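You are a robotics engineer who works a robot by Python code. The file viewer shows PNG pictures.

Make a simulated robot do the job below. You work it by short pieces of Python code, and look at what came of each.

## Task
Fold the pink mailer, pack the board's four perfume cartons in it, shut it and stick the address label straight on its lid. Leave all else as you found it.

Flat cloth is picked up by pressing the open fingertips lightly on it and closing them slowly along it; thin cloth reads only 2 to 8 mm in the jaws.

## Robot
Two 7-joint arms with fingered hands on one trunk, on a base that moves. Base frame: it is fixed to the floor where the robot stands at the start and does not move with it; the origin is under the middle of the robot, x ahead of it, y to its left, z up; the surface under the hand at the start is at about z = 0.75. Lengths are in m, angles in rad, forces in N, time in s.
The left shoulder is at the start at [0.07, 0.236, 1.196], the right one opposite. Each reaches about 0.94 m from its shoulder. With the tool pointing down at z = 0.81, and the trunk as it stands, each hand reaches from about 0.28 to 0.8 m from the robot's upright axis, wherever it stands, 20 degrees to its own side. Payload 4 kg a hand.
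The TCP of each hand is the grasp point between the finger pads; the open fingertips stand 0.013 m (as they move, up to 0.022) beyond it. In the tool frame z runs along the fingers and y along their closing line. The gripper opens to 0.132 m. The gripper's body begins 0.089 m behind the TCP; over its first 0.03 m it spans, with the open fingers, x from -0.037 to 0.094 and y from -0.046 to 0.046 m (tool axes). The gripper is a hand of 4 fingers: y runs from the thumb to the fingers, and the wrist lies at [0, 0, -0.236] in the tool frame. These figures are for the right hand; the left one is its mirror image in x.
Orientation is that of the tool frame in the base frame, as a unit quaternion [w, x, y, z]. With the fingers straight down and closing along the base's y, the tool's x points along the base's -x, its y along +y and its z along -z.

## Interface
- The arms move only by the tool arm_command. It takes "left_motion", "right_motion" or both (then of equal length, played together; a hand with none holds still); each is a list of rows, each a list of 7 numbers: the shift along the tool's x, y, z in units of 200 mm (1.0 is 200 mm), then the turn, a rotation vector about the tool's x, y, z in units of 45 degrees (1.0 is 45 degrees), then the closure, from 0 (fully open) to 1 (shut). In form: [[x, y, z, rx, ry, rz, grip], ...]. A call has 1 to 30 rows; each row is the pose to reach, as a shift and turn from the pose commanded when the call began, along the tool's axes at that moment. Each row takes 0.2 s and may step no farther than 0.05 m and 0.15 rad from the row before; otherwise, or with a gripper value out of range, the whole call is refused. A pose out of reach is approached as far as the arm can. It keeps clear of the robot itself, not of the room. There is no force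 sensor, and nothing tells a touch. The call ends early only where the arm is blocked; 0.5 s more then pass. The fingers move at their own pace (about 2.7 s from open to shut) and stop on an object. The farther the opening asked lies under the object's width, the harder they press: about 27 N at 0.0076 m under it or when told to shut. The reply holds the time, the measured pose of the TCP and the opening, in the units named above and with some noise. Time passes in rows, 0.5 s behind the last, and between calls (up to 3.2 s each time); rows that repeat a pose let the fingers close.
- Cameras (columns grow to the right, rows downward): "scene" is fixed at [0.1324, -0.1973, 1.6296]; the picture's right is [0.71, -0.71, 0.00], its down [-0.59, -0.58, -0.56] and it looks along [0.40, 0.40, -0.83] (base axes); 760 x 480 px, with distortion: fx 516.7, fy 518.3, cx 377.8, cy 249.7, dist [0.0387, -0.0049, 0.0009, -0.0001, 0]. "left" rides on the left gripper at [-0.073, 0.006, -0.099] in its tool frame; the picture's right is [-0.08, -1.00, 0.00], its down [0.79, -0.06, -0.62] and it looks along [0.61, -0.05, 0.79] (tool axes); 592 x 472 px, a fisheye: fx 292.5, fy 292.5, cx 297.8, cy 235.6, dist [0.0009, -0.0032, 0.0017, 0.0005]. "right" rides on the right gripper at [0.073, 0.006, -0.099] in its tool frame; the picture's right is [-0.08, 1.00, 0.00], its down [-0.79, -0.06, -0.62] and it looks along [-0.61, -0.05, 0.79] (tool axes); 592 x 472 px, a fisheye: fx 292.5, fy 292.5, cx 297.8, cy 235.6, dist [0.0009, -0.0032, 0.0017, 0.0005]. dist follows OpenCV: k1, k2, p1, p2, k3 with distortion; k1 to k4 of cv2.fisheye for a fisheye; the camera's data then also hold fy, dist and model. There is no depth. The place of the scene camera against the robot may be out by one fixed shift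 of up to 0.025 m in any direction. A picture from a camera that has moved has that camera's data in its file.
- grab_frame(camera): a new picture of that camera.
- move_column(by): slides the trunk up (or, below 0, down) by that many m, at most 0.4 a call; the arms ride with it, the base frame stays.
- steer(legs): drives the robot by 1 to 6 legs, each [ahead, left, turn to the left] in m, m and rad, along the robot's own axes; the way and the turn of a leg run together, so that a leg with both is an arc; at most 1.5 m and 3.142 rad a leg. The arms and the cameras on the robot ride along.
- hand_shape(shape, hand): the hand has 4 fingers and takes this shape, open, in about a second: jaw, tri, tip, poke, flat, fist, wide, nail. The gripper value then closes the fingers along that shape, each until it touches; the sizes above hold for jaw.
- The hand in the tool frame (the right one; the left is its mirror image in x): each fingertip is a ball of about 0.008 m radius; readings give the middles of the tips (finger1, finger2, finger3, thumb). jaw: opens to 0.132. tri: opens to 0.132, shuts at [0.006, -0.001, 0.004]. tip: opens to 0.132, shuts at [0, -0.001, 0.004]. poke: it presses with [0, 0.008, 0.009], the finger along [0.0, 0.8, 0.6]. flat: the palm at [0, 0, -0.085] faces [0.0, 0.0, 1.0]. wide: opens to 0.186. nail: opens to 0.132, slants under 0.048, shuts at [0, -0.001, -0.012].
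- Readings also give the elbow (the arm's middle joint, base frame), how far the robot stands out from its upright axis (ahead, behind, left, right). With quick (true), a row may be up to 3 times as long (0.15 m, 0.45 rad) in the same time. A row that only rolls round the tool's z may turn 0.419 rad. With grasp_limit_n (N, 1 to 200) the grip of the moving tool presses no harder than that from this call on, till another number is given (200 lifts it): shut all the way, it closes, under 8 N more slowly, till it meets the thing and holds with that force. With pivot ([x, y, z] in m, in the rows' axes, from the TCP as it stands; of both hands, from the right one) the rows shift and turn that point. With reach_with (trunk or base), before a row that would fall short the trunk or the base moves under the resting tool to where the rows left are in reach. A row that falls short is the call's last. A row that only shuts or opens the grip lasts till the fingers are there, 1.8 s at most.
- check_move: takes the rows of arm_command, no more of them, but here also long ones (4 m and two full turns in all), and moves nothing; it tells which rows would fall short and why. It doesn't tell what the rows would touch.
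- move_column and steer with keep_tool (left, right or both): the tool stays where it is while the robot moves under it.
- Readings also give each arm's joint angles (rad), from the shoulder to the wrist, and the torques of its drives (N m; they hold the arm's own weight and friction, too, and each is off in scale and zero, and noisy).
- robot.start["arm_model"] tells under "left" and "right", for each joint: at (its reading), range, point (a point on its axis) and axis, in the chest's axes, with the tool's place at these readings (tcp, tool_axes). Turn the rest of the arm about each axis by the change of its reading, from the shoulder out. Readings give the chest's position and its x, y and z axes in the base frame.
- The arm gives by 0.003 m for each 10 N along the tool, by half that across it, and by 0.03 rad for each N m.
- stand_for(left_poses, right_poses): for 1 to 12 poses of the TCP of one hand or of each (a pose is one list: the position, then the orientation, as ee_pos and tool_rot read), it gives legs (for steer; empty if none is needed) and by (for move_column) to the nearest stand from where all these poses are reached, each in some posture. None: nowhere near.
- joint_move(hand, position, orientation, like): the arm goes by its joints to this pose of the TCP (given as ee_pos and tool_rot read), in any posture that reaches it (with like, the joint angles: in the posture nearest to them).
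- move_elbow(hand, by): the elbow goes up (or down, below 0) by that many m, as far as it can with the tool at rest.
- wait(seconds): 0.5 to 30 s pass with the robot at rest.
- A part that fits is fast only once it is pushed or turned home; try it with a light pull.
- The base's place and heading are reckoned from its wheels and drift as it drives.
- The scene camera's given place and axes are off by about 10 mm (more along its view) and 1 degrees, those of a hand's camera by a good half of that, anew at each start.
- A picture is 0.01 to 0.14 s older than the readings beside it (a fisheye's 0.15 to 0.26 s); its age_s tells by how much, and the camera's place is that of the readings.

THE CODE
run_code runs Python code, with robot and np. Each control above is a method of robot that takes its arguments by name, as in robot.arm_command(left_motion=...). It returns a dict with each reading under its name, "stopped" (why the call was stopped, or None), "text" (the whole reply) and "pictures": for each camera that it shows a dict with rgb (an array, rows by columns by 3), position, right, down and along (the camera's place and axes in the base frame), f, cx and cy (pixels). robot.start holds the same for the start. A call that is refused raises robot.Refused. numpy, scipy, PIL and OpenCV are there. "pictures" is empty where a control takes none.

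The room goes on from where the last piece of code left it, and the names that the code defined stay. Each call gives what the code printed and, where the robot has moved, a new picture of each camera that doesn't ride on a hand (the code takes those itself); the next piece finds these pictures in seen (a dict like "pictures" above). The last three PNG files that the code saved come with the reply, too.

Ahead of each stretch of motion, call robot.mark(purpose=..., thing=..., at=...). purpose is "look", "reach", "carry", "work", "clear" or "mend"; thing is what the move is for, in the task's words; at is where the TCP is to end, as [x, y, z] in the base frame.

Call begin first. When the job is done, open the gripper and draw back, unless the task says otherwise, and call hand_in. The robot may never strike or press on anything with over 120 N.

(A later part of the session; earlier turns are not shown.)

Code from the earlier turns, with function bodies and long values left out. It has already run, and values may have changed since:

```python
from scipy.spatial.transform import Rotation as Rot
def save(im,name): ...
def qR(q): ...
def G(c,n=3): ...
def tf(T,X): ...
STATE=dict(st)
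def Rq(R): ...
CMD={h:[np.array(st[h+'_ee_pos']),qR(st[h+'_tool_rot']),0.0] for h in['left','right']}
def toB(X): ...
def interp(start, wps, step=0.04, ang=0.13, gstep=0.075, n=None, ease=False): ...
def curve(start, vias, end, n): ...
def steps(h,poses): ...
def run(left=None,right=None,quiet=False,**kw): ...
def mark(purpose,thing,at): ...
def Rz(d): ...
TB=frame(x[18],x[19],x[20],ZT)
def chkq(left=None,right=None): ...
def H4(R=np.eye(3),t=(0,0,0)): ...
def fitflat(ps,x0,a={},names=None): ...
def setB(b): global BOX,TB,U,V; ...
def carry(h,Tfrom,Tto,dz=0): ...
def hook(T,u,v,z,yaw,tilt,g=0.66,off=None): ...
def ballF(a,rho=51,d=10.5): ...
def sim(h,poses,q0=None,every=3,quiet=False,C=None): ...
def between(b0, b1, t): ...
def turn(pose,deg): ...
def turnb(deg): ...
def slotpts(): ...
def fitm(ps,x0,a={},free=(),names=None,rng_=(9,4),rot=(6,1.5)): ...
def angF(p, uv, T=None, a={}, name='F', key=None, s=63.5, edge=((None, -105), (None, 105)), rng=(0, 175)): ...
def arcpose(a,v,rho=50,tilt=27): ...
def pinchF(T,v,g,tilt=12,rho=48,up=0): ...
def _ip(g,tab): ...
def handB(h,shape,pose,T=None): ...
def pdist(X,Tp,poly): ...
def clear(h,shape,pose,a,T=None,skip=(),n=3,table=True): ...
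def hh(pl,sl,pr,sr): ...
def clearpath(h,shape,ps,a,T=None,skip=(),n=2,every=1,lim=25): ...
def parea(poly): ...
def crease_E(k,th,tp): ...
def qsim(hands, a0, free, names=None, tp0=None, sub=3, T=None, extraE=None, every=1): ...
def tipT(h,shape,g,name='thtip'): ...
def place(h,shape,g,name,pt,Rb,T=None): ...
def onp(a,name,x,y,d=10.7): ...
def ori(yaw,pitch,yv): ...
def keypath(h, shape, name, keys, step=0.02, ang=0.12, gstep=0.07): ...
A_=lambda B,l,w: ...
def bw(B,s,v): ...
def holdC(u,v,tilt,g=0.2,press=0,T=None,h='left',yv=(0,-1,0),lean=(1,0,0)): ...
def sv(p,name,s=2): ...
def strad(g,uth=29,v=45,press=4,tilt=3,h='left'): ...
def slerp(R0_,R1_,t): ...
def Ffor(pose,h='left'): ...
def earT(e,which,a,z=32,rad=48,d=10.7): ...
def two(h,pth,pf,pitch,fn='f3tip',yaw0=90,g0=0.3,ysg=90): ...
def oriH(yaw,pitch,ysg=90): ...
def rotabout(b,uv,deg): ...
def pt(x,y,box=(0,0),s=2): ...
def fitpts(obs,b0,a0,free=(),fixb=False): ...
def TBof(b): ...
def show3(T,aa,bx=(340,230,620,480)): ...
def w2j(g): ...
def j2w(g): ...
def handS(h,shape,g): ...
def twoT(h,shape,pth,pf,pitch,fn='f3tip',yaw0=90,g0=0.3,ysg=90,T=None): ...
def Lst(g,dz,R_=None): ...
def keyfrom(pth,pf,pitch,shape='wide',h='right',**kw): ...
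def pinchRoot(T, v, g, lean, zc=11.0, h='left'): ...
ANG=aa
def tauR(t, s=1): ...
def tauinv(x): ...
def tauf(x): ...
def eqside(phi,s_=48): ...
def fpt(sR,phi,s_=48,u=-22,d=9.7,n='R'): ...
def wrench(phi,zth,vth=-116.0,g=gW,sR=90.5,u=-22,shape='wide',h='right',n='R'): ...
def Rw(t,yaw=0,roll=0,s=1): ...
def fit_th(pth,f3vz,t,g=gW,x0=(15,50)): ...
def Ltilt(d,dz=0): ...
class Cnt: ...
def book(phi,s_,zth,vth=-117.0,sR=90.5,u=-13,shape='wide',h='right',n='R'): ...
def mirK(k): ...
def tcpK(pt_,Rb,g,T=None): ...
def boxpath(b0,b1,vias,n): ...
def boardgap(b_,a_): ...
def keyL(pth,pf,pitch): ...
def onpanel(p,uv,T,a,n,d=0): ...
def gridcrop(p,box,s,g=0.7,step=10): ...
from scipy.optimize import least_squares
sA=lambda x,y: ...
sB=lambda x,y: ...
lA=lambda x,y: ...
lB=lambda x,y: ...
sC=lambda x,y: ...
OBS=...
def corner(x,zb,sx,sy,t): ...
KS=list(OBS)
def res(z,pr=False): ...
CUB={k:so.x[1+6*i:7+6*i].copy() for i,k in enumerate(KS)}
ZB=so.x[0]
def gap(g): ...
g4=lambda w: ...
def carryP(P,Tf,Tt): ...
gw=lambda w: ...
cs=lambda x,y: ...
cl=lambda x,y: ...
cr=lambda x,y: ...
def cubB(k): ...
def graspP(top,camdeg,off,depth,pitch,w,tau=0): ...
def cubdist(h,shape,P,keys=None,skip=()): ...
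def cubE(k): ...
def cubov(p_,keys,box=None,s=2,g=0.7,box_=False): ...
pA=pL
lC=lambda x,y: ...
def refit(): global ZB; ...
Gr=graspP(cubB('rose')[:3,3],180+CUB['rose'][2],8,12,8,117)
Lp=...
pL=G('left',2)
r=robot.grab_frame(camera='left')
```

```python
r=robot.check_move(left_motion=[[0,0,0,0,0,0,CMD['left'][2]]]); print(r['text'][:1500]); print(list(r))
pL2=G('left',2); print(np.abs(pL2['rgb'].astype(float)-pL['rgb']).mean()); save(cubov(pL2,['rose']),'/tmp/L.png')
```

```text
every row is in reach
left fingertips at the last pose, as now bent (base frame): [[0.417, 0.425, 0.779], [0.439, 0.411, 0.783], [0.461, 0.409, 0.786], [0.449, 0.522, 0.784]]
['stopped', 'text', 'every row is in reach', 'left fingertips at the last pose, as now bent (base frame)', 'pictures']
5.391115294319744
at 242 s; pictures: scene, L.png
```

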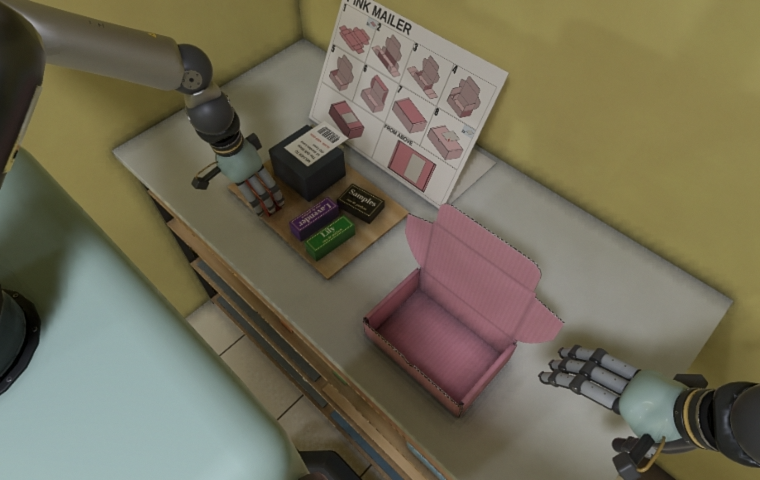

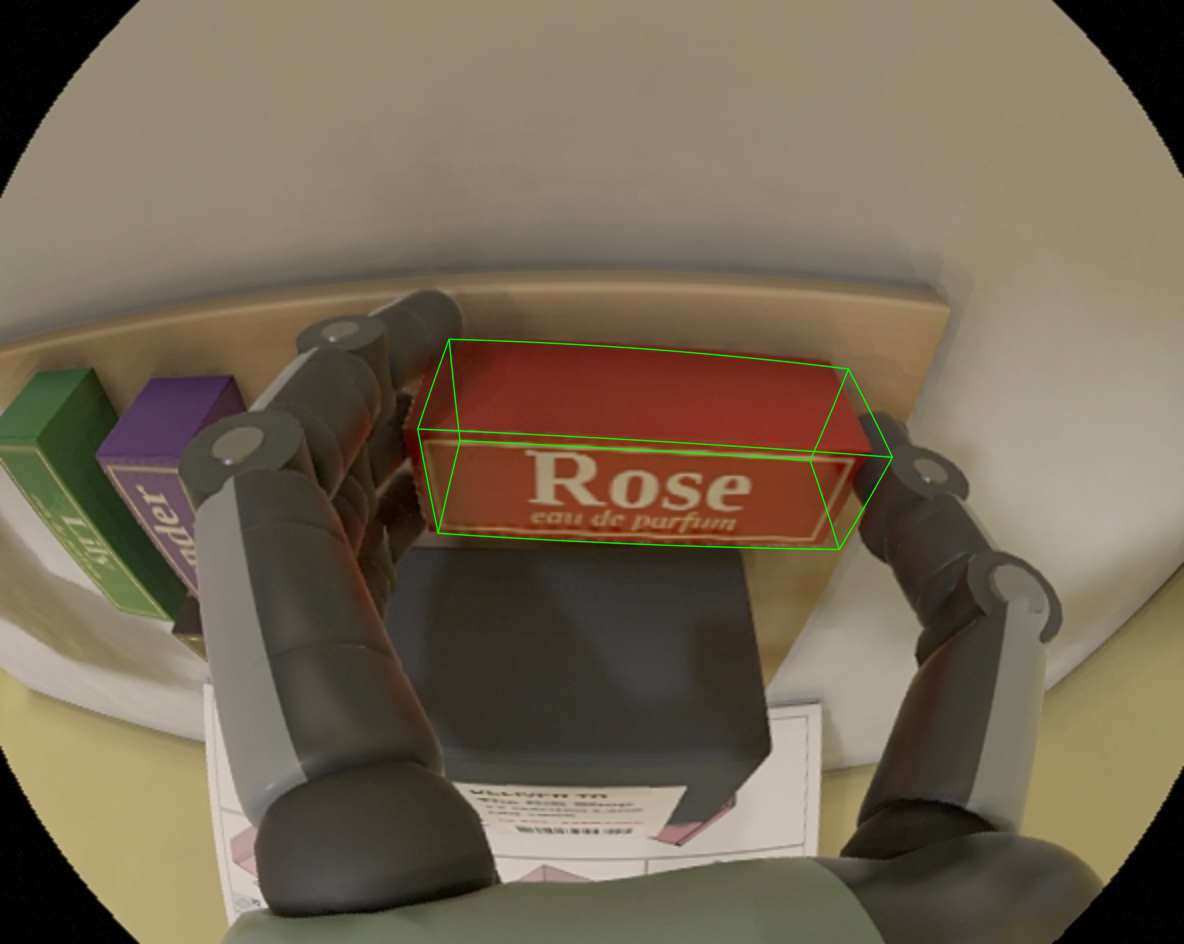

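```python
def topB(u,v,h): return tf(TB,np.array([u,v,3.4+h])/1000)
Pl=graspP(topB(44,-15,32.2),180+BOX[2],8,12,8,66)
print(clear('left','wide',(Pl[0],Pl[1],gw(106)),ANG,n=4))
g0=gw(66); p0,R0_,_=CMD['left']
preP=(Pl[0]+[-0.002,0,0.045],Pl[1],g0)
Lp=[(p0,R0_,g0)]+interp((p0,R0_,g0),[(p0+[0,0,0.008],R0_,g0,1)])
Lp+=curve(Lp[-1],[p0+[0,0,0.12],np.r_[0.45,0.25,0.88],np.r_[0.465,0.0,0.875],preP[0]+[-0.004,0,0.07]],preP,18)
for P in Lp: print(np.round(toB(P[0])),clear('left','wide',(P[0],P[1],gw(99)),ANG,n=1)[0],'bottom z',round(toB(P[0])[2]-24.7))
print(steps('left',Lp),chkq(Lp))
```

```text
[('lid', (3.8, 'conn')), ('B', (4.5, 'f3tip')), ('base', (10.2, 'f1tip')), ('table', (11.9, 'f1tip'))]
[ -8. 487.  36.] ('table', (20.2, 'f1tip')) bottom z 12
[ -8. 487.  44.] ('table', (28.2, 'f1tip')) bottom z 20
[ -8. 484.  63.] ('table', (47.1, 'f1tip')) bottom z 39
[ -8. 474.  81.] ('table', (65.0, 'f1tip')) bottom z 56
[ -7. 455.  97.] ('table', (80.6, 'f1tip')) bottom z 72
[ -6. 426. 109.] ('table', (93.0, 'f1tip')) bottom z 84
[ -5. 387. 118.] ('table', (102.1, 'f1tip')) bottom z 94
[ -3. 340. 124.] ('table', (108.0, 'f1tip')) bottom z 99
[ -1. 288. 127.] ('wL', (91.4, 'f3tip')) bottom z 103
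[  2. 233. 129.] ('wL', (54.3, 'f3tip')) bottom z 104
[  6. 179. 129.] ('wL', (44.9, 'f3tip')) bottom z 104
[ 10. 130. 128.] ('lid', (40.1, 'f3tip')) bottom z 103
[ 14.  86. 126.] ('flap', (31.2, 'conn')) bottom z 102
[ 18.  51. 123.] ('flap', (26.9, 'conn')) bottom z 99
[ 22.  24. 119.] ('flap', (22.7, 'conn')) bottom z 95
[ 26.   5. 113.] ('flap', (18.8, 'conn')) bottom z 89
[ 29.  -7. 106.] ('flap', (15.3, 'conn')) bottom z 81
[ 31. -13.  96.] ('flap', (12.4, 'conn')) bottom z 71
[ 32. -15.  85.] ('lid', (10.2, 'conn')) bottom z 60
[ 33. -16.  73.] ('lid', (8.5, 'conn')) bottom z 48
(np.float64(0.05476503221579286), np.float64(0.007175434623729982)) every row is in reach
at 242 s; pictures: scene
```

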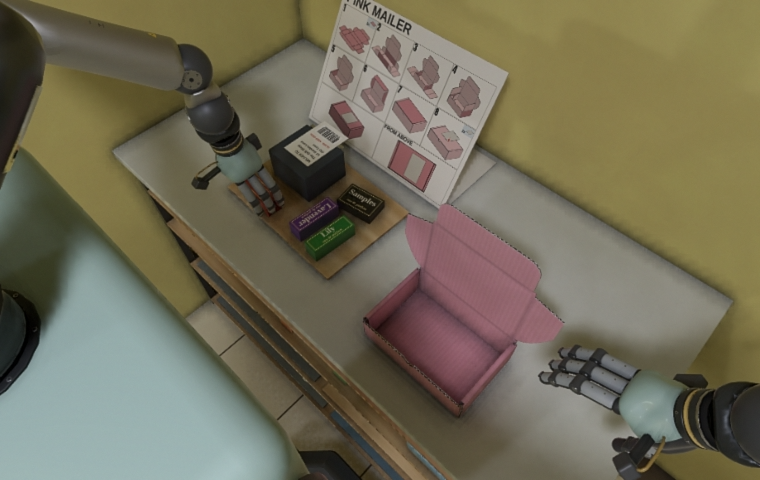

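```python
Lp=[(p0,R0_,g0)]+interp((p0,R0_,g0),[(p0+[0,0,0.008],R0_,g0,1)])
Lp+=curve(Lp[-1],[p0+[0,0,0.11],np.r_[0.45,0.25,0.87],np.r_[0.465,0.0,0.87],preP[0]+[-0.004,0,0.06]],preP,21); print(steps('left',Lp))
mark('carry','Rose perfume carton',Pl[0])
r=run(left=Lp,grasp_limit_n=16); print(np.round(np.array(STATE['left_fingertips'])*1000,1))
def setC(k,u,v,z0,yaw=0):
    x=CUB[k]; c=tf(TB,np.array([u,v,z0])/1000)*1000; CUB[k]=np.r_[c[:2],BOX[2]+yaw,x[3:6],c[2]]
setC('rose',42,-15,3.4+45)
pS=G('scene',2); pL=G('left',2); pR=G('right',2)
save(cubov(pL,['rose'],box_=True),'/tmp/L.png'); save(cubov(pR,['rose'],(310,0,560,190),5,box_=True),'/tmp/R.png')
```

```text
(np.float64(0.04683041430363348), np.float64(0.006160724518694066))
["left joints allow a turn about the tool's z of: [4.887, -1.571]"]
t 247.9
left B [ 33.4 -16.5  72. ] dev [ 0.1 -0.5 -1.1] rot dev [-0.1 -0.  -0.2] w 0.0829 g 0.654
   tips [[10.7, -54.2, 63.9], [33.6, -72.2, 67.5], [56.6, -70.7, 70.5], [34.4, 39.6, 68.3]]
   q [1.459, 0.049, -1.951, 1.524, -1.166, -0.236, 1.484] tau [19.4, -0.89, 7.5, 0.48, 0.12, -0.23, -0.01]
[[-23.5  37.7   5. ]
 [ -0.3  55.7   4.6]
 [ 22.9  54.1   4.9]
 [  0.2 -56.1   3.6]]
at 248 s; pictures: scene, L.png, R.png
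```

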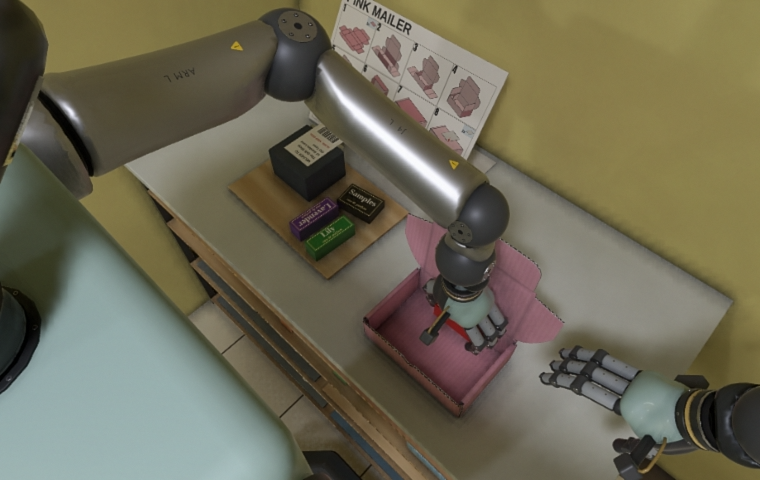

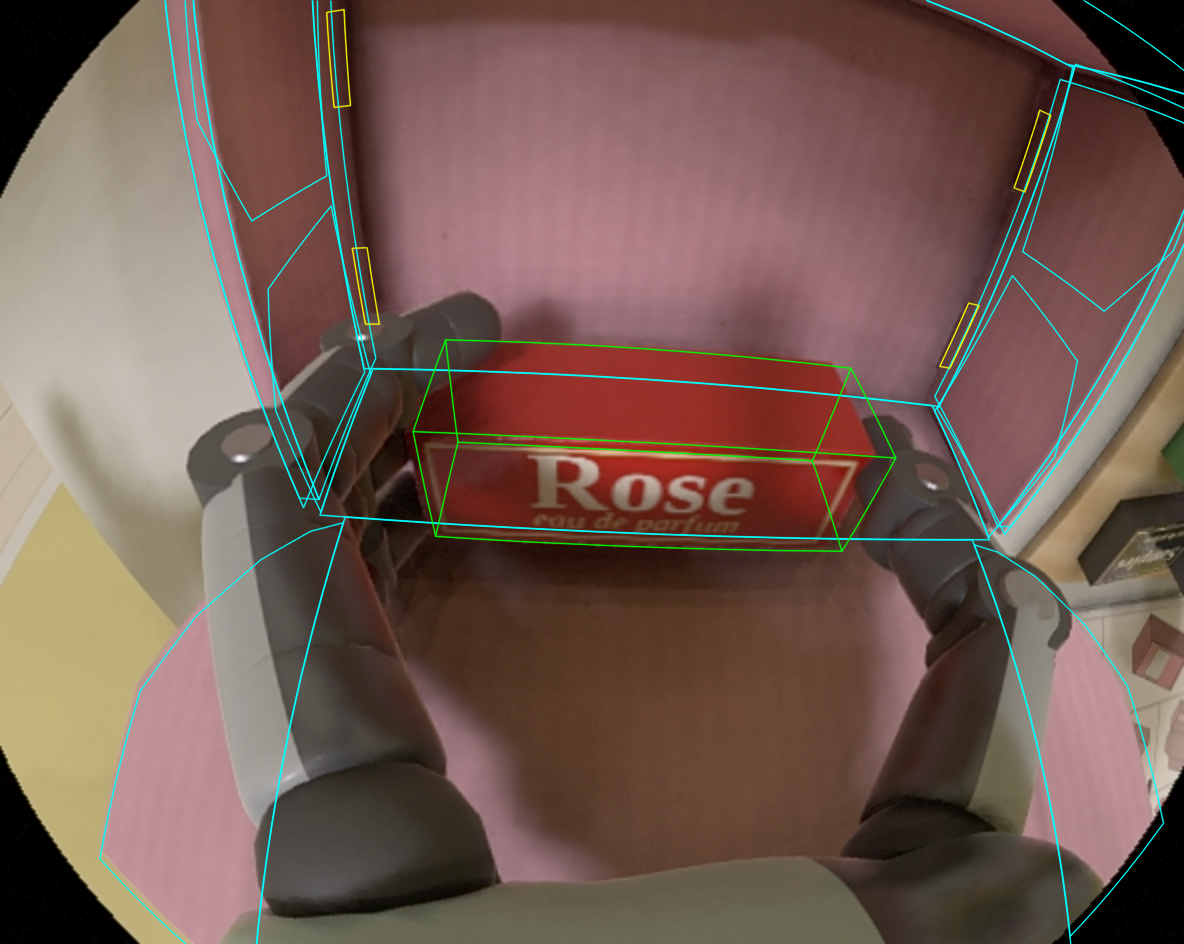

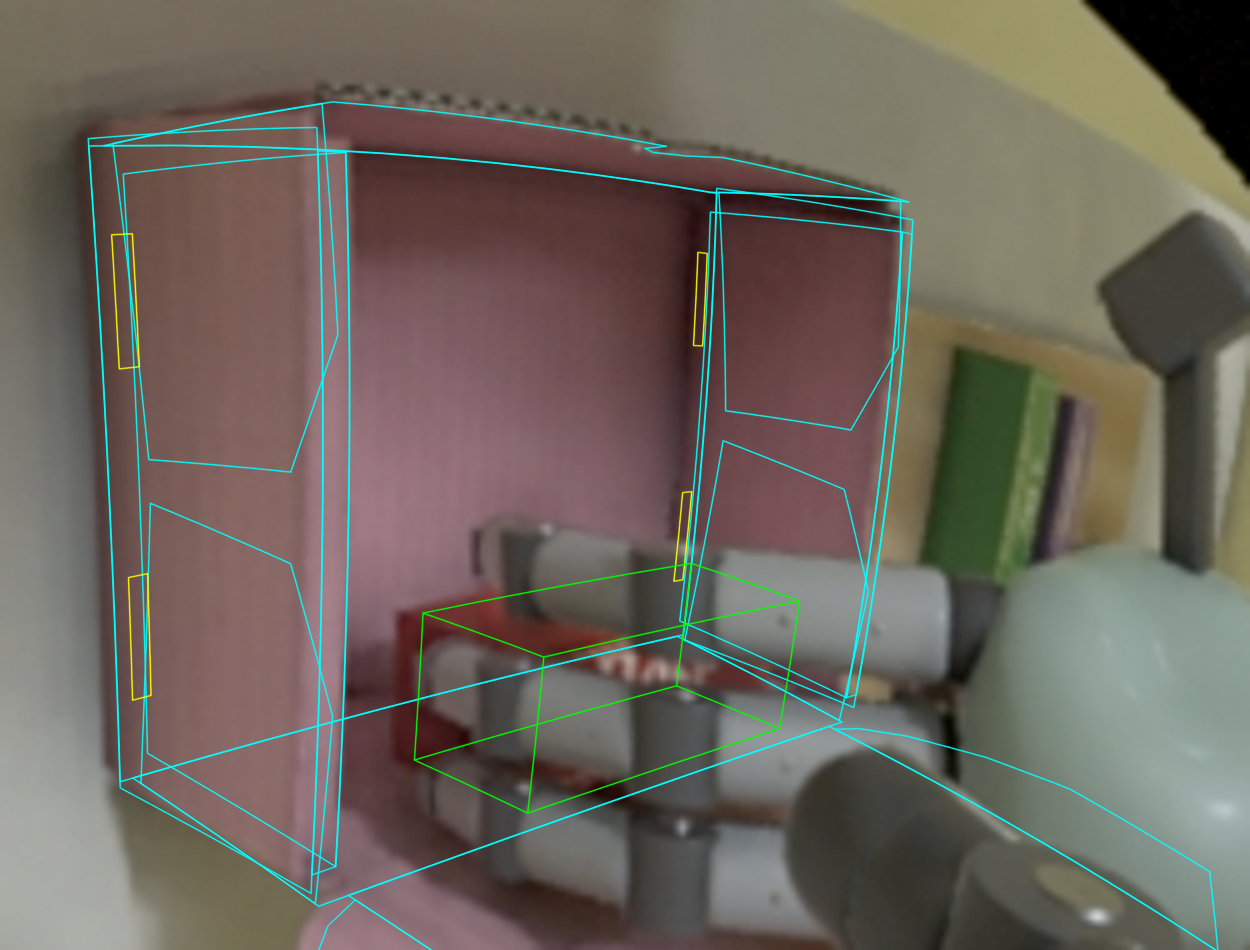

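```python
Pp=(Pl[0]+[0,0,0.001],Pl[1],g0)
Lp=interp(CMD['left'],[(Pp[0]+[0,0,0.02],Pp[1],g0,1),(Pp[0]+[0,0,0.006],Pp[1],g0,1),(*Pp,1)])
r=run(left=Lp)
mark('clear','Rose perfume carton',Pp[0]+[0,0,0.06])
r=run(left=[(Pp[0],Pp[1],gw(108))]); print(np.round(np.array(STATE['left_fingertips'])*1000,1))
setC('rose',44,-15.5,3.4)
pL=G('left',2); pR=G('right',2)
save(cubov(pL,['rose'],box_=True),'/tmp/L.png'); save(cubov(pR,['rose'],(310,0,560,190),5,box_=True),'/tmp/R.png')
Gr=graspP(cubB('lily')[:3,3],90+CUB['lily'][2],7,12,5,115); print(cubdist('left','wide',Gr))
pre=(Gr[0]+[0,0,0.04],Gr[1],Gr[2]); p0,R0_,g0=CMD['left']
def curve2(start,vias,end,n,t0=0.0,t1=1.0,tg=(0,1)):
    # as curve, but the turn runs from t0 to t1 and the grip from tg[0] to tg[1]
    o=curve(start,vias,end,n); rv=Rot.from_matrix(end[1]@start[1].T).as_rotvec(); out=[]
    for i,P in enumerate(o):
        t=np.clip(((i+1)/n-t0)/(t1-t0),0,1); t=0.75*t+0.25*(3*t*t-2*t**3); tg_=np.clip(((i+1)/n-tg[0])/(tg[1]-tg[0]),0,1)
        out.append((P[0],Rot.from_rotvec(rv*t).as_matrix()@start[1],start[2]+(end[2]-start[2])*tg_))
    return out
def stepg(ps,g0,g1,i0): return [(P[0],P[1],g0 if i<i0 else g1) for i,P in enumerate(ps)]
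Lp=interp(CMD['left'],[(p0+[-0.002,0,0.022],R0_,g0,1)])
Lp+=curve2(Lp[-1],[p0+[-0.02,0,0.1],np.r_[0.43,0.08,0.88],pre[0]+[-0.01,-0.03,0.04]],pre,16,0.12,1)
Lp=stepg(Lp,g0,Gr[2],8)
clearpath('left','wide',Lp,ANG,lim=30); print([cubdist('left','wide',P)[0] for P in Lp]); print(steps('left',Lp),chkq(Lp))
```

```text
["left joints allow a turn about the tool's z of: [4.712, -1.745]"]
t 248.8
left B [ 34.4 -16.7  29.6] dev [-0.9 -0.7  0.5] rot dev [-0.3 -0.  -0.2] w 0.0829 g 0.654
   tips [[11.7, -54.4, 21.5], [34.6, -72.5, 25.2], [57.6, -70.9, 28.2], [35.4, 39.3, 25.8]]
   q [1.408, 0.019, -2.016, 1.442, -1.084, -0.248, 1.438] tau [17.05, -1.32, 5.56, -0.36, 0.19, -0.23, -0.04]
["left joints allow a turn about the tool's z of: [4.712, -1.745]"]
t 250.4
left B [ 35.1 -16.   29.3] dev [-0.2 -0.   0.2] rot dev [-0.1 -0.  -0.2] w 0.1064 g 0.428
   tips [[12.6, -76.6, 21.3], [35.7, -76.7, 24.2], [58.3, -77.5, 28.2], [36.0, 46.9, 26.1]]
   q [1.407, 0.019, -2.018, 1.44, -1.082, -0.248, 1.436] tau [18.96, -1.78, 6.56, 0.07, 0.0, -0.2, 0.0]
[[-23.2  60.6   5. ]
 [  0.   60.6   5.3]
 [ 23.   61.4   4.5]
 [  0.2 -62.9   3.1]]
[('lily', (5.6, 'thD')), ('sam', (7.4, 'thtip')), ('lav', (12.0, 'f1M'))]
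  0 [('lid', 7.2, 'conn'), ('B', 8.7, 'f3tip')]
  1 [('lid', 11.1, 'conn'), ('B', 13.1, 'f3tip')]
  2 [('lid', 16.1, 'conn'), ('flap', 18.1, 'conn')]
  3 [('lid', 21.8, 'conn'), ('flap', 21.8, 'conn')]
  4 [('flap', 28.1, 'conn'), ('lid', 29.4, 'conn')]
  5 [('rL', 29.0, 'thtip'), ('iL', 29.7, 'thtip')]
[('rose', (8.3, 'f2tip')), ('rose', (17.5, 'f2tip')), ('rose', (28.2, 'f2tip')), ('rose', (41.0, 'f2tip')), ('rose', (52.8, 'f3tip')), ('rose', (62.5, 'f3tip')), ('rose', (71.5, 'f3tip')), ('rose', (79.0, 'f3tip')), ('rose', (88.1, 'f3tip')), ('lily', (95.0, 'thtip')), ('lily', (74.4, 'thtip')), ('lily', (58.1, 'thtip')), ('lily', (47.3, 'thtip')), ('lily', (40.8, 'thtip')), ('lily', (34.7, 'thtip')), ('lily', (28.9, 'thtip')), ('lily', (23.7, 'thtip'))]
(np.float64(0.033945609779658555), np.float64(0.13250602194716446)) every row is in reach
at 250 s; pictures: scene, L.png, R.png
```

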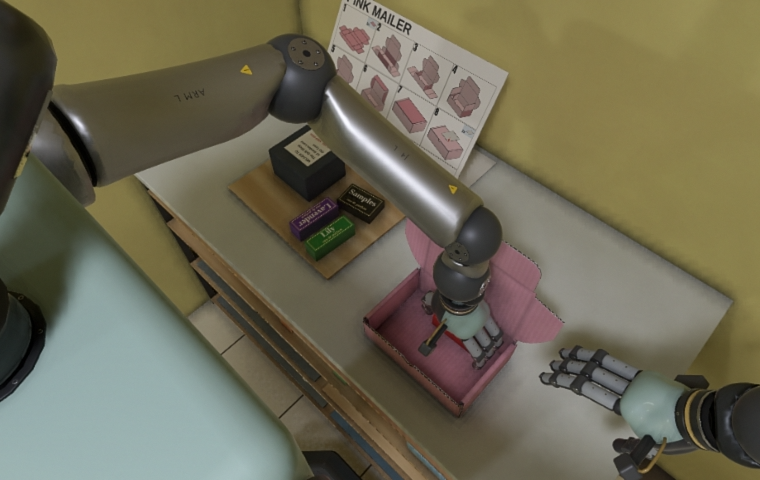

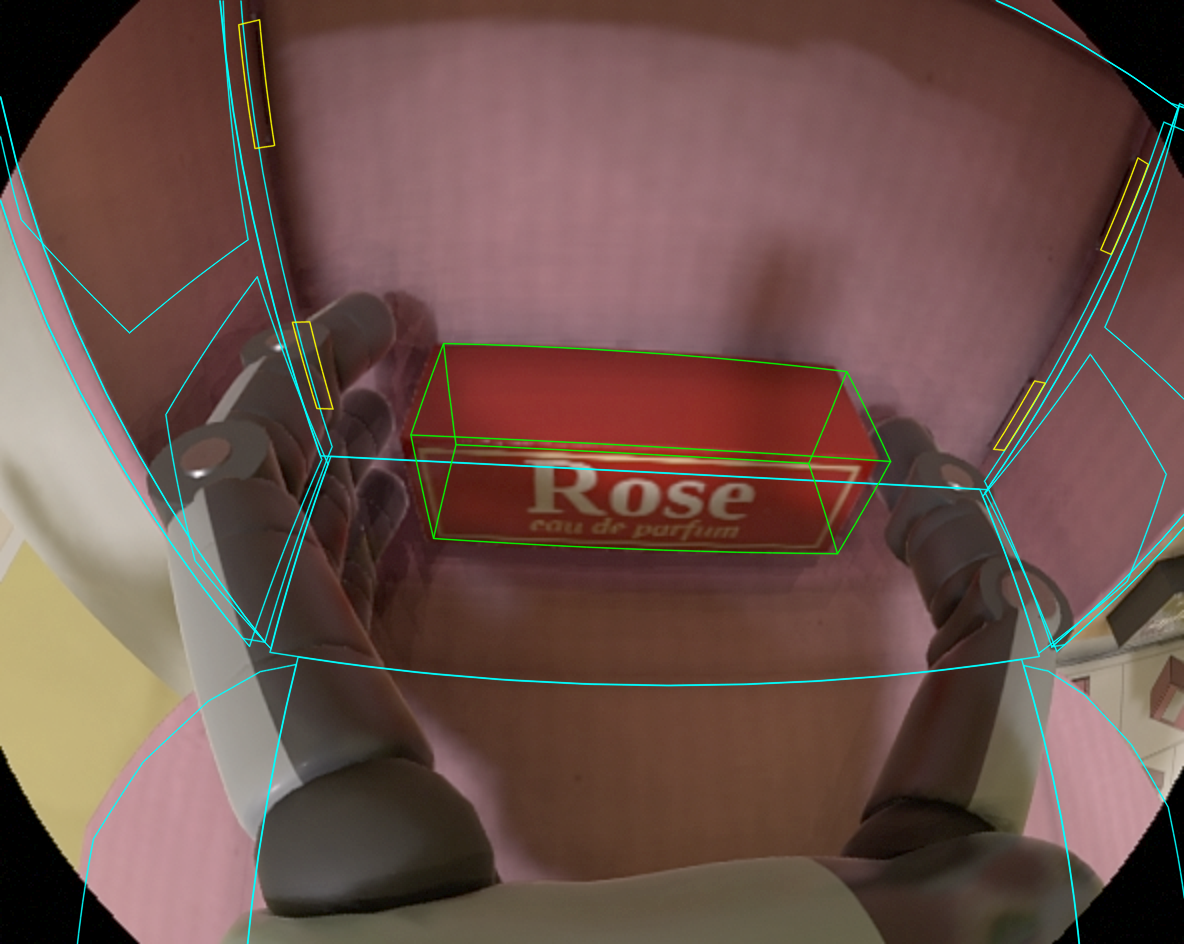

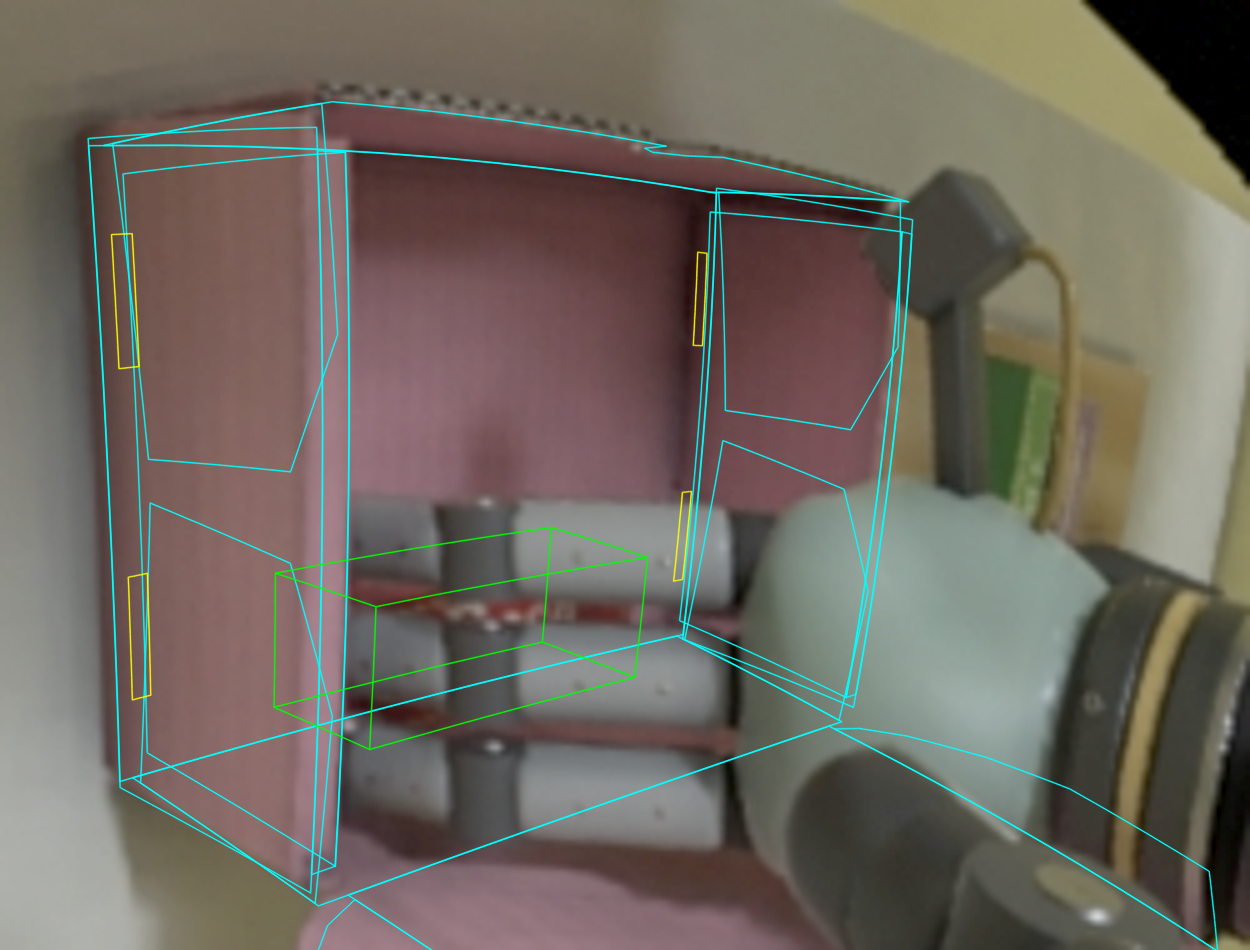

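```python
mark('reach','Lily perfume carton',Gr[0])
r=run(left=Lp)
pS=G('scene',2); pL=G('left',3); pR=G('right',2)
save(cubov(pL,['lav','lily','sam']),'/tmp/L.png'); sv(pL,'/tmp/l.png'); save(cubov(pS,['rose'],(340,190,580,430),5,box_=True),'/tmp/S.png')
```

```text
["left joints allow a turn about the tool's z of: [2.269, -3.84]"]
t 254.9
left B [ 23.4 303.8  76.6] dev [0.4 1.7 0.4] rot dev [ 0.4  0.  -0.1] w 0.1103 g 0.39
   tips [[-39.3, 332.0, 69.4], [-40.4, 309.0, 71.4], [-42.6, 286.6, 73.8], [88.8, 297.0, 73.9]]
   q [1.604, 0.883, -2.138, 1.801, -0.976, -0.042, -0.771] tau [16.11, -1.37, 6.64, 0.21, -0.03, -0.06, 0.01]
at 255 s; pictures: scene, L.png, l.png, S.png
```

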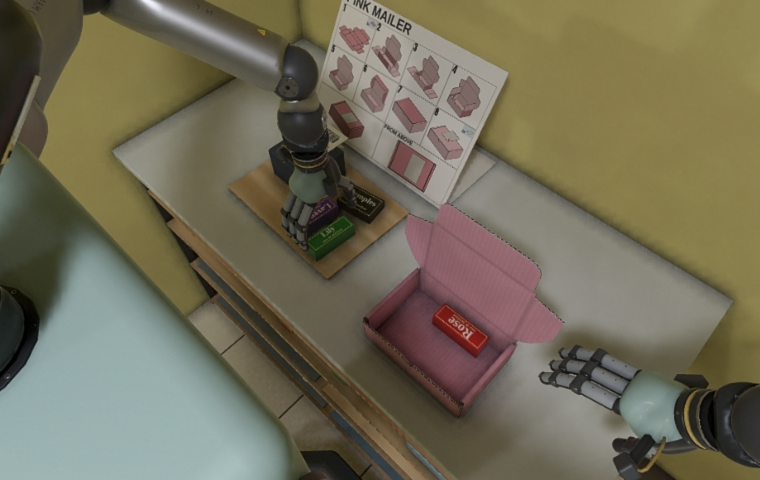

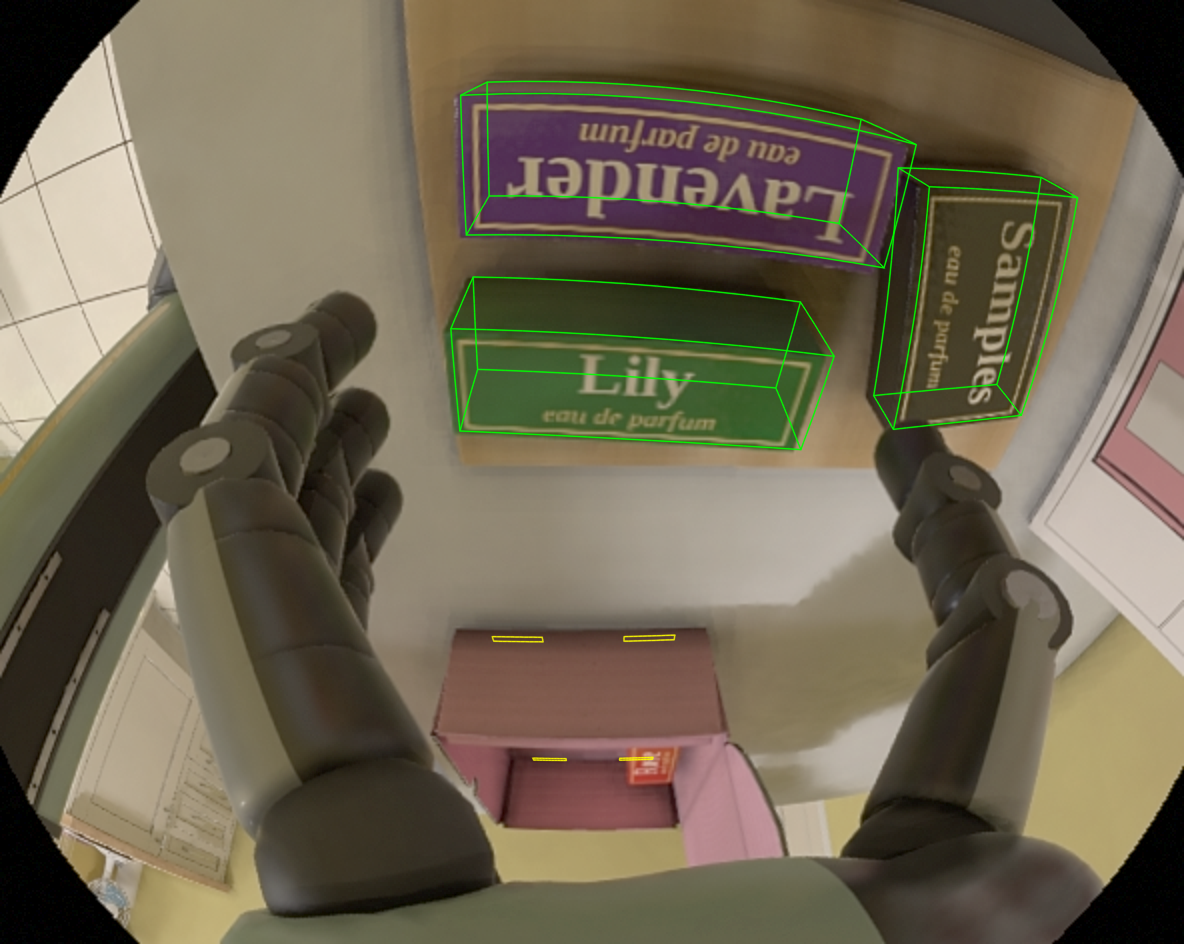

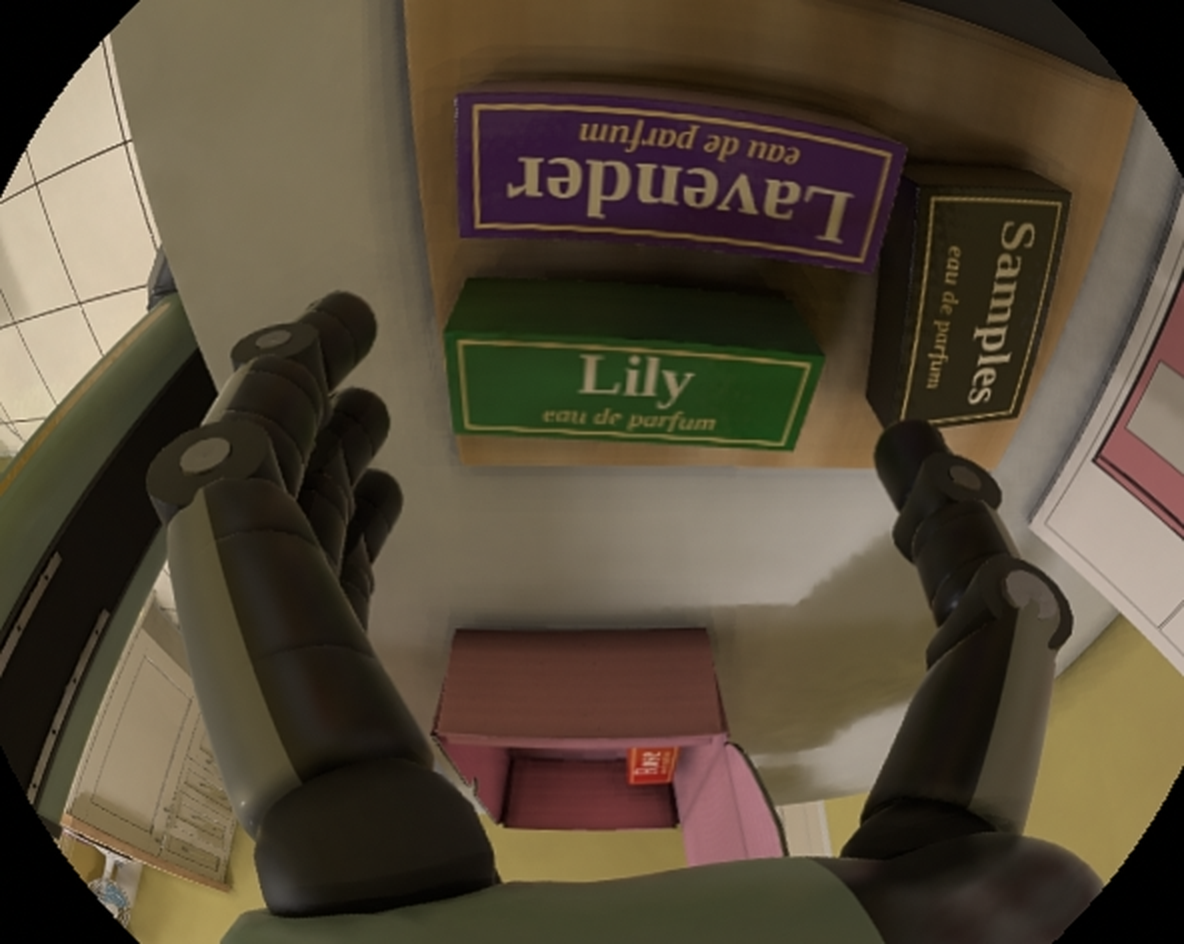

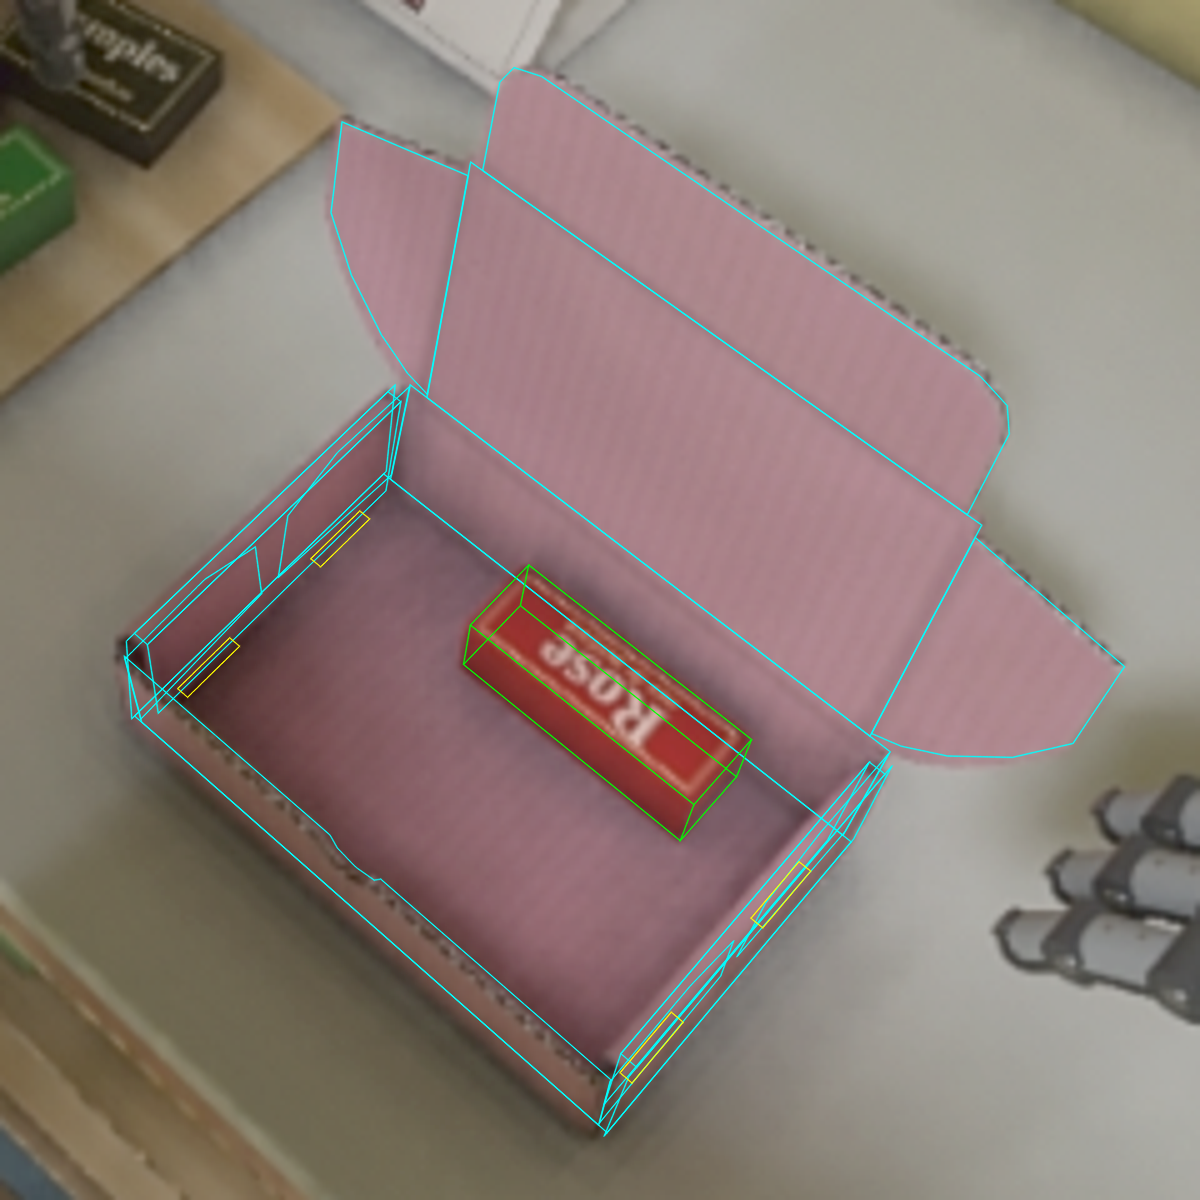

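```python
pB=pL
Gr=graspP(cubB('lily')[:3,3]+[-0.0005,-0.0005,0],90+CUB['lily'][2],7.5,12,5,115); Gr=(Gr[0],Gr[1],CMD['left'][2])
Lp=interp(CMD['left'],[(Gr[0]+[0,0,0.02],Gr[1],Gr[2],1),(Gr[0]+[0,0,0.005],Gr[1],Gr[2],1),(*Gr,1)])+[(Gr[0],Gr[1],gw(75))]
r=run(left=Lp,grasp_limit_n=16)
pL=G('left',2); save(cubov(pL,['lily','lav','sam']),'/tmp/L.png'); print(np.round(np.array(STATE['left_fingertips'])*1000,1))
def measT(h): return H4(qR(STATE[h+'_tool_rot']),STATE[h+'_ee_pos'])
def placeP(k,u,v,yaw,g,press=0.8):
    # tool pose that puts the held carton (pose cubB(k) at the grasp) at (u,v) on the mailer's base
    rel=np.linalg.inv(cubB(k))@GT; Tt=H4(Rz(BOX[2]+yaw),topB(u,v,CUB[k][5]-press))@rel; return (Tt[:3,3],Tt[:3,:3],g)
GT=measT('left'); g0=CMD['left'][2]
Pl=placeP('lily',8.5,-21,90,g0); print(np.round(toB(Pl[0]),1),np.round(Pl[1],3),cubdist('left','wide',(Pl[0],Pl[1],gw(97)),['rose']))
p0,R0_,_=CMD['left']; preP=(Pl[0]+[-0.002,0,0.043],Pl[1],g0)
Lp=interp(CMD['left'],[(p0+[0,-0.001,0.01],R0_,g0,1),(p0+[0,-0.002,0.03],R0_,g0,1)])
Lp+=curve2(Lp[-1],[p0+[0,-0.01,0.105],np.r_[0.455,0.12,0.87],preP[0]+[-0.006,0.005,0.065]],preP,16,0.03,0.87)
for P in Lp: print(np.round(toB(P[0])),clear('left','wide',(P[0],P[1],gw(99)),ANG,n=1,table=False)[0],'bottom z',round(toB(P[0])[2]-25))
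print(steps('left',Lp),chkq(Lp))
```

```text
["left joints allow a turn about the tool's z of: [2.269, -4.014]"]
t 257.2
left B [ 23.5 302.7  35.2] dev [ 0.9  0.6 -1. ] rot dev [ 0.1 -0.2 -0.1] w 0.0896 g 0.605
   tips [[-17.6, 329.3, 27.5], [-31.5, 307.0, 30.0], [-33.8, 283.5, 32.5], [79.0, 297.4, 31.7]]
   q [1.513, 0.845, -2.147, 1.723, -0.901, -0.07, -0.808] tau [15.64, 0.54, 5.48, 0.82, 0.02, 0.0, -0.01]
[[-23.3  43.4   5.6]
 [  0.3  55.2   5.1]
 [ 24.   55.3   4.6]
 [ -0.1 -55.7   3.7]]
[  0.5 -21.6  25.9] [[ 0.996  0.008  0.085]
 [ 0.008 -1.     0.004]
 [ 0.085 -0.003 -0.996]] [('rose', (5.0, 'f3tip'))]
[ 23. 301.  46.] ('wL', (119.4, 'conn')) bottom z 21
[ 23. 300.  66.] ('wL', (119.1, 'conn')) bottom z 41
[ 22. 297.  78.] ('wL', (116.8, 'conn')) bottom z 53
[ 22. 290.  89.] ('wL', (111.5, 'conn')) bottom z 64
[ 20. 278. 100.] ('wL', (103.3, 'conn')) bottom z 75
[ 18. 260. 108.] ('wL', (92.4, 'conn')) bottom z 83
[ 15. 236. 115.] ('wL', (80.1, 'conn')) bottom z 90
[ 12. 207. 119.] ('rL', (60.4, 'f3tip')) bottom z 94
[  8. 174. 121.] ('rL', (44.6, 'f3tip')) bottom z 96
[  5. 139. 121.] ('wL', (39.2, 'thtip')) bottom z 96
[  2. 104. 120.] ('wL', (35.8, 'thtip')) bottom z 95
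[ -0.  71. 117.] ('rL', (40.2, 'thtip')) bottom z 92
[ -2.  42. 113.] ('rL', (33.6, 'thtip')) bottom z 88
[ -3.  18. 106.] ('rL', (36.0, 'thtip')) bottom z 81
[-3. -0. 98.] ('flap', (40.5, 'conn')) bottom z 73
[ -3. -12.  89.] ('iR', (27.7, 'f1tip')) bottom z 64
[ -2. -19.  79.] ('iR', (17.6, 'f1tip')) bottom z 54
[ -1. -22.  69.] ('iR', (14.2, 'f3tip')) bottom z 44
(np.float64(0.03504716618700385), np.float64(0.13875361407867462)) every row is in reach
at 257 s; pictures: scene, L.png
```

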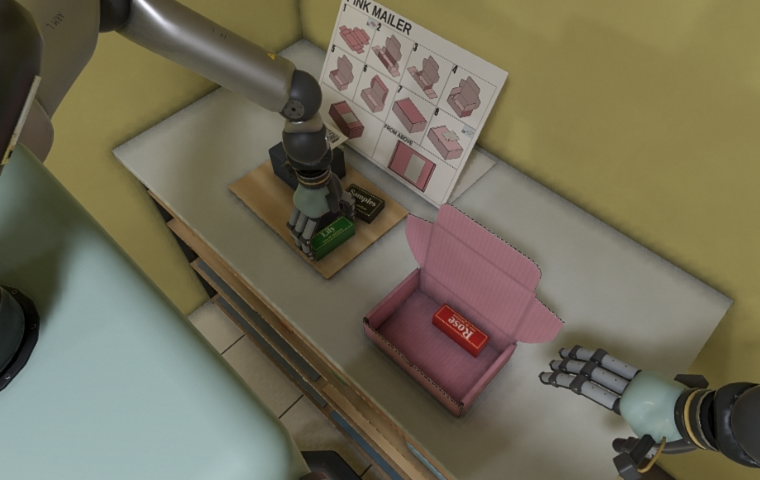

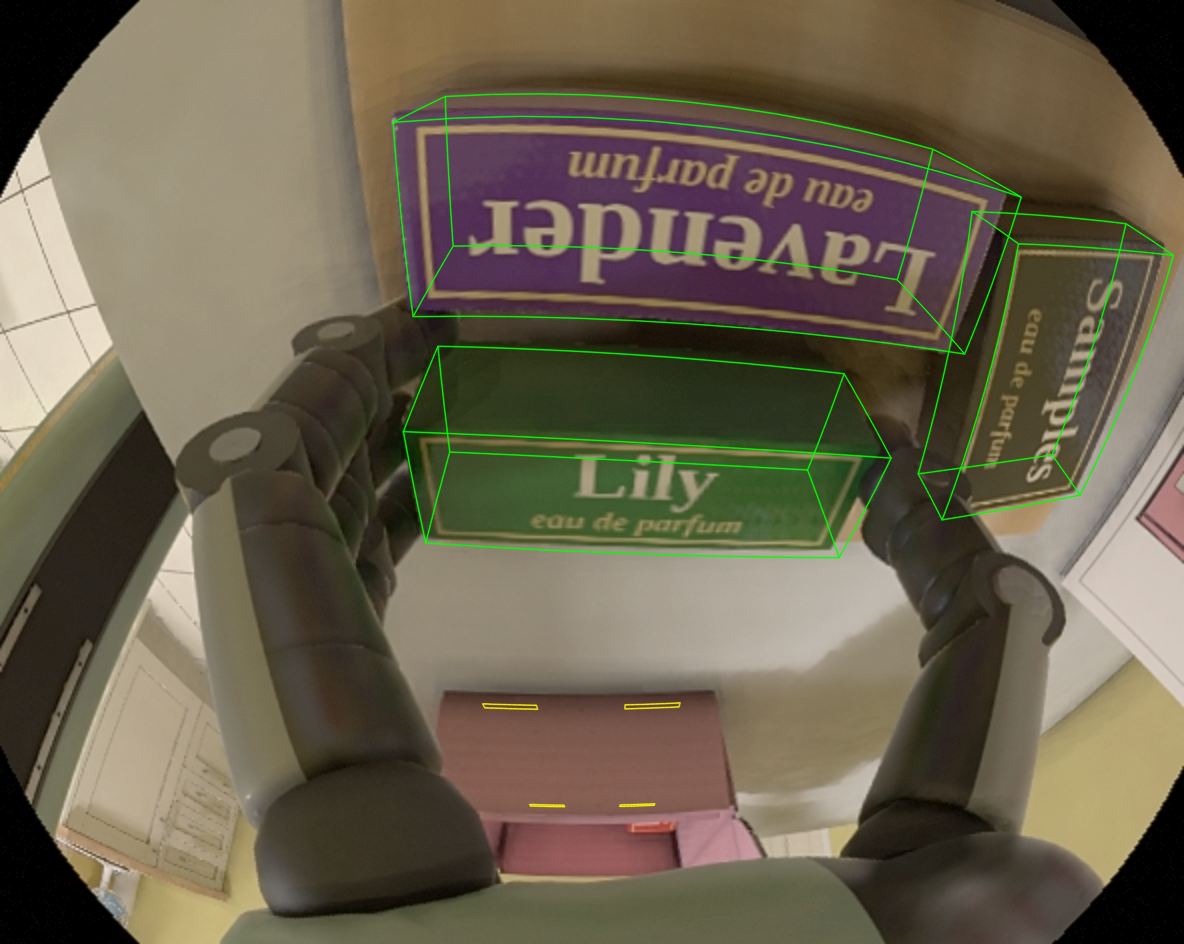

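```python
Pl=placeP('lily',8.5,-21,90,g0,0.2)
mark('carry','Lily perfume carton',Pl[0])
r=run(left=Lp); print(np.round(np.array(STATE['left_fingertips'])*1000,1))
def heldC(k):
    Tc=measT('left')@np.linalg.inv(GT)@CG; x=CUB[k]; CUB[k]=np.r_[Tc[:2,3]*1000,np.degrees(np.arctan2(Tc[1,0],Tc[0,0])),x[3:6],Tc[2,3]*1000-x[5]]; print(k,np.round(toB(Tc[:3,3])-[0,0,x[5]],1),np.round(CUB[k][2]-BOX[2],1))
CG=cubB('lily'); heldC('lily')
pS=G('scene',2); pL=G('left',2); pR=G('right',2)
save(cubov(pL,['rose','lily']),'/tmp/L.png'); save(cubov(pR,['rose','lily'],(310,0,560,190),5),'/tmp/R.png')
```

```text
["left joints allow a turn about the tool's z of: [4.887, -1.571]"]
t 261.9
left B [ -0.2 -21.9  69.1] dev [ 1.3 -0.3  0.2] rot dev [-0.2 -0.1  0.1] w 0.0859 g 0.605
   tips [[-22.8, -63.1, 61.6], [0.5, -77.1, 64.1], [23.1, -76.7, 65.4], [-0.5, 35.3, 64.3]]
   q [1.415, 0.049, -1.908, 1.564, -1.218, -0.241, 1.522] tau [18.57, -1.49, 7.6, 0.78, 0.15, -0.19, -0.04]
[[-23.2  41.2   5.5]
 [  0.3  55.2   5.1]
 [ 22.9  54.8   5.7]
 [ -0.7 -57.2   4.7]]
lily [  7.8 -21.3  45.8] 90.1
at 262 s; pictures: scene, L.png, R.png
```

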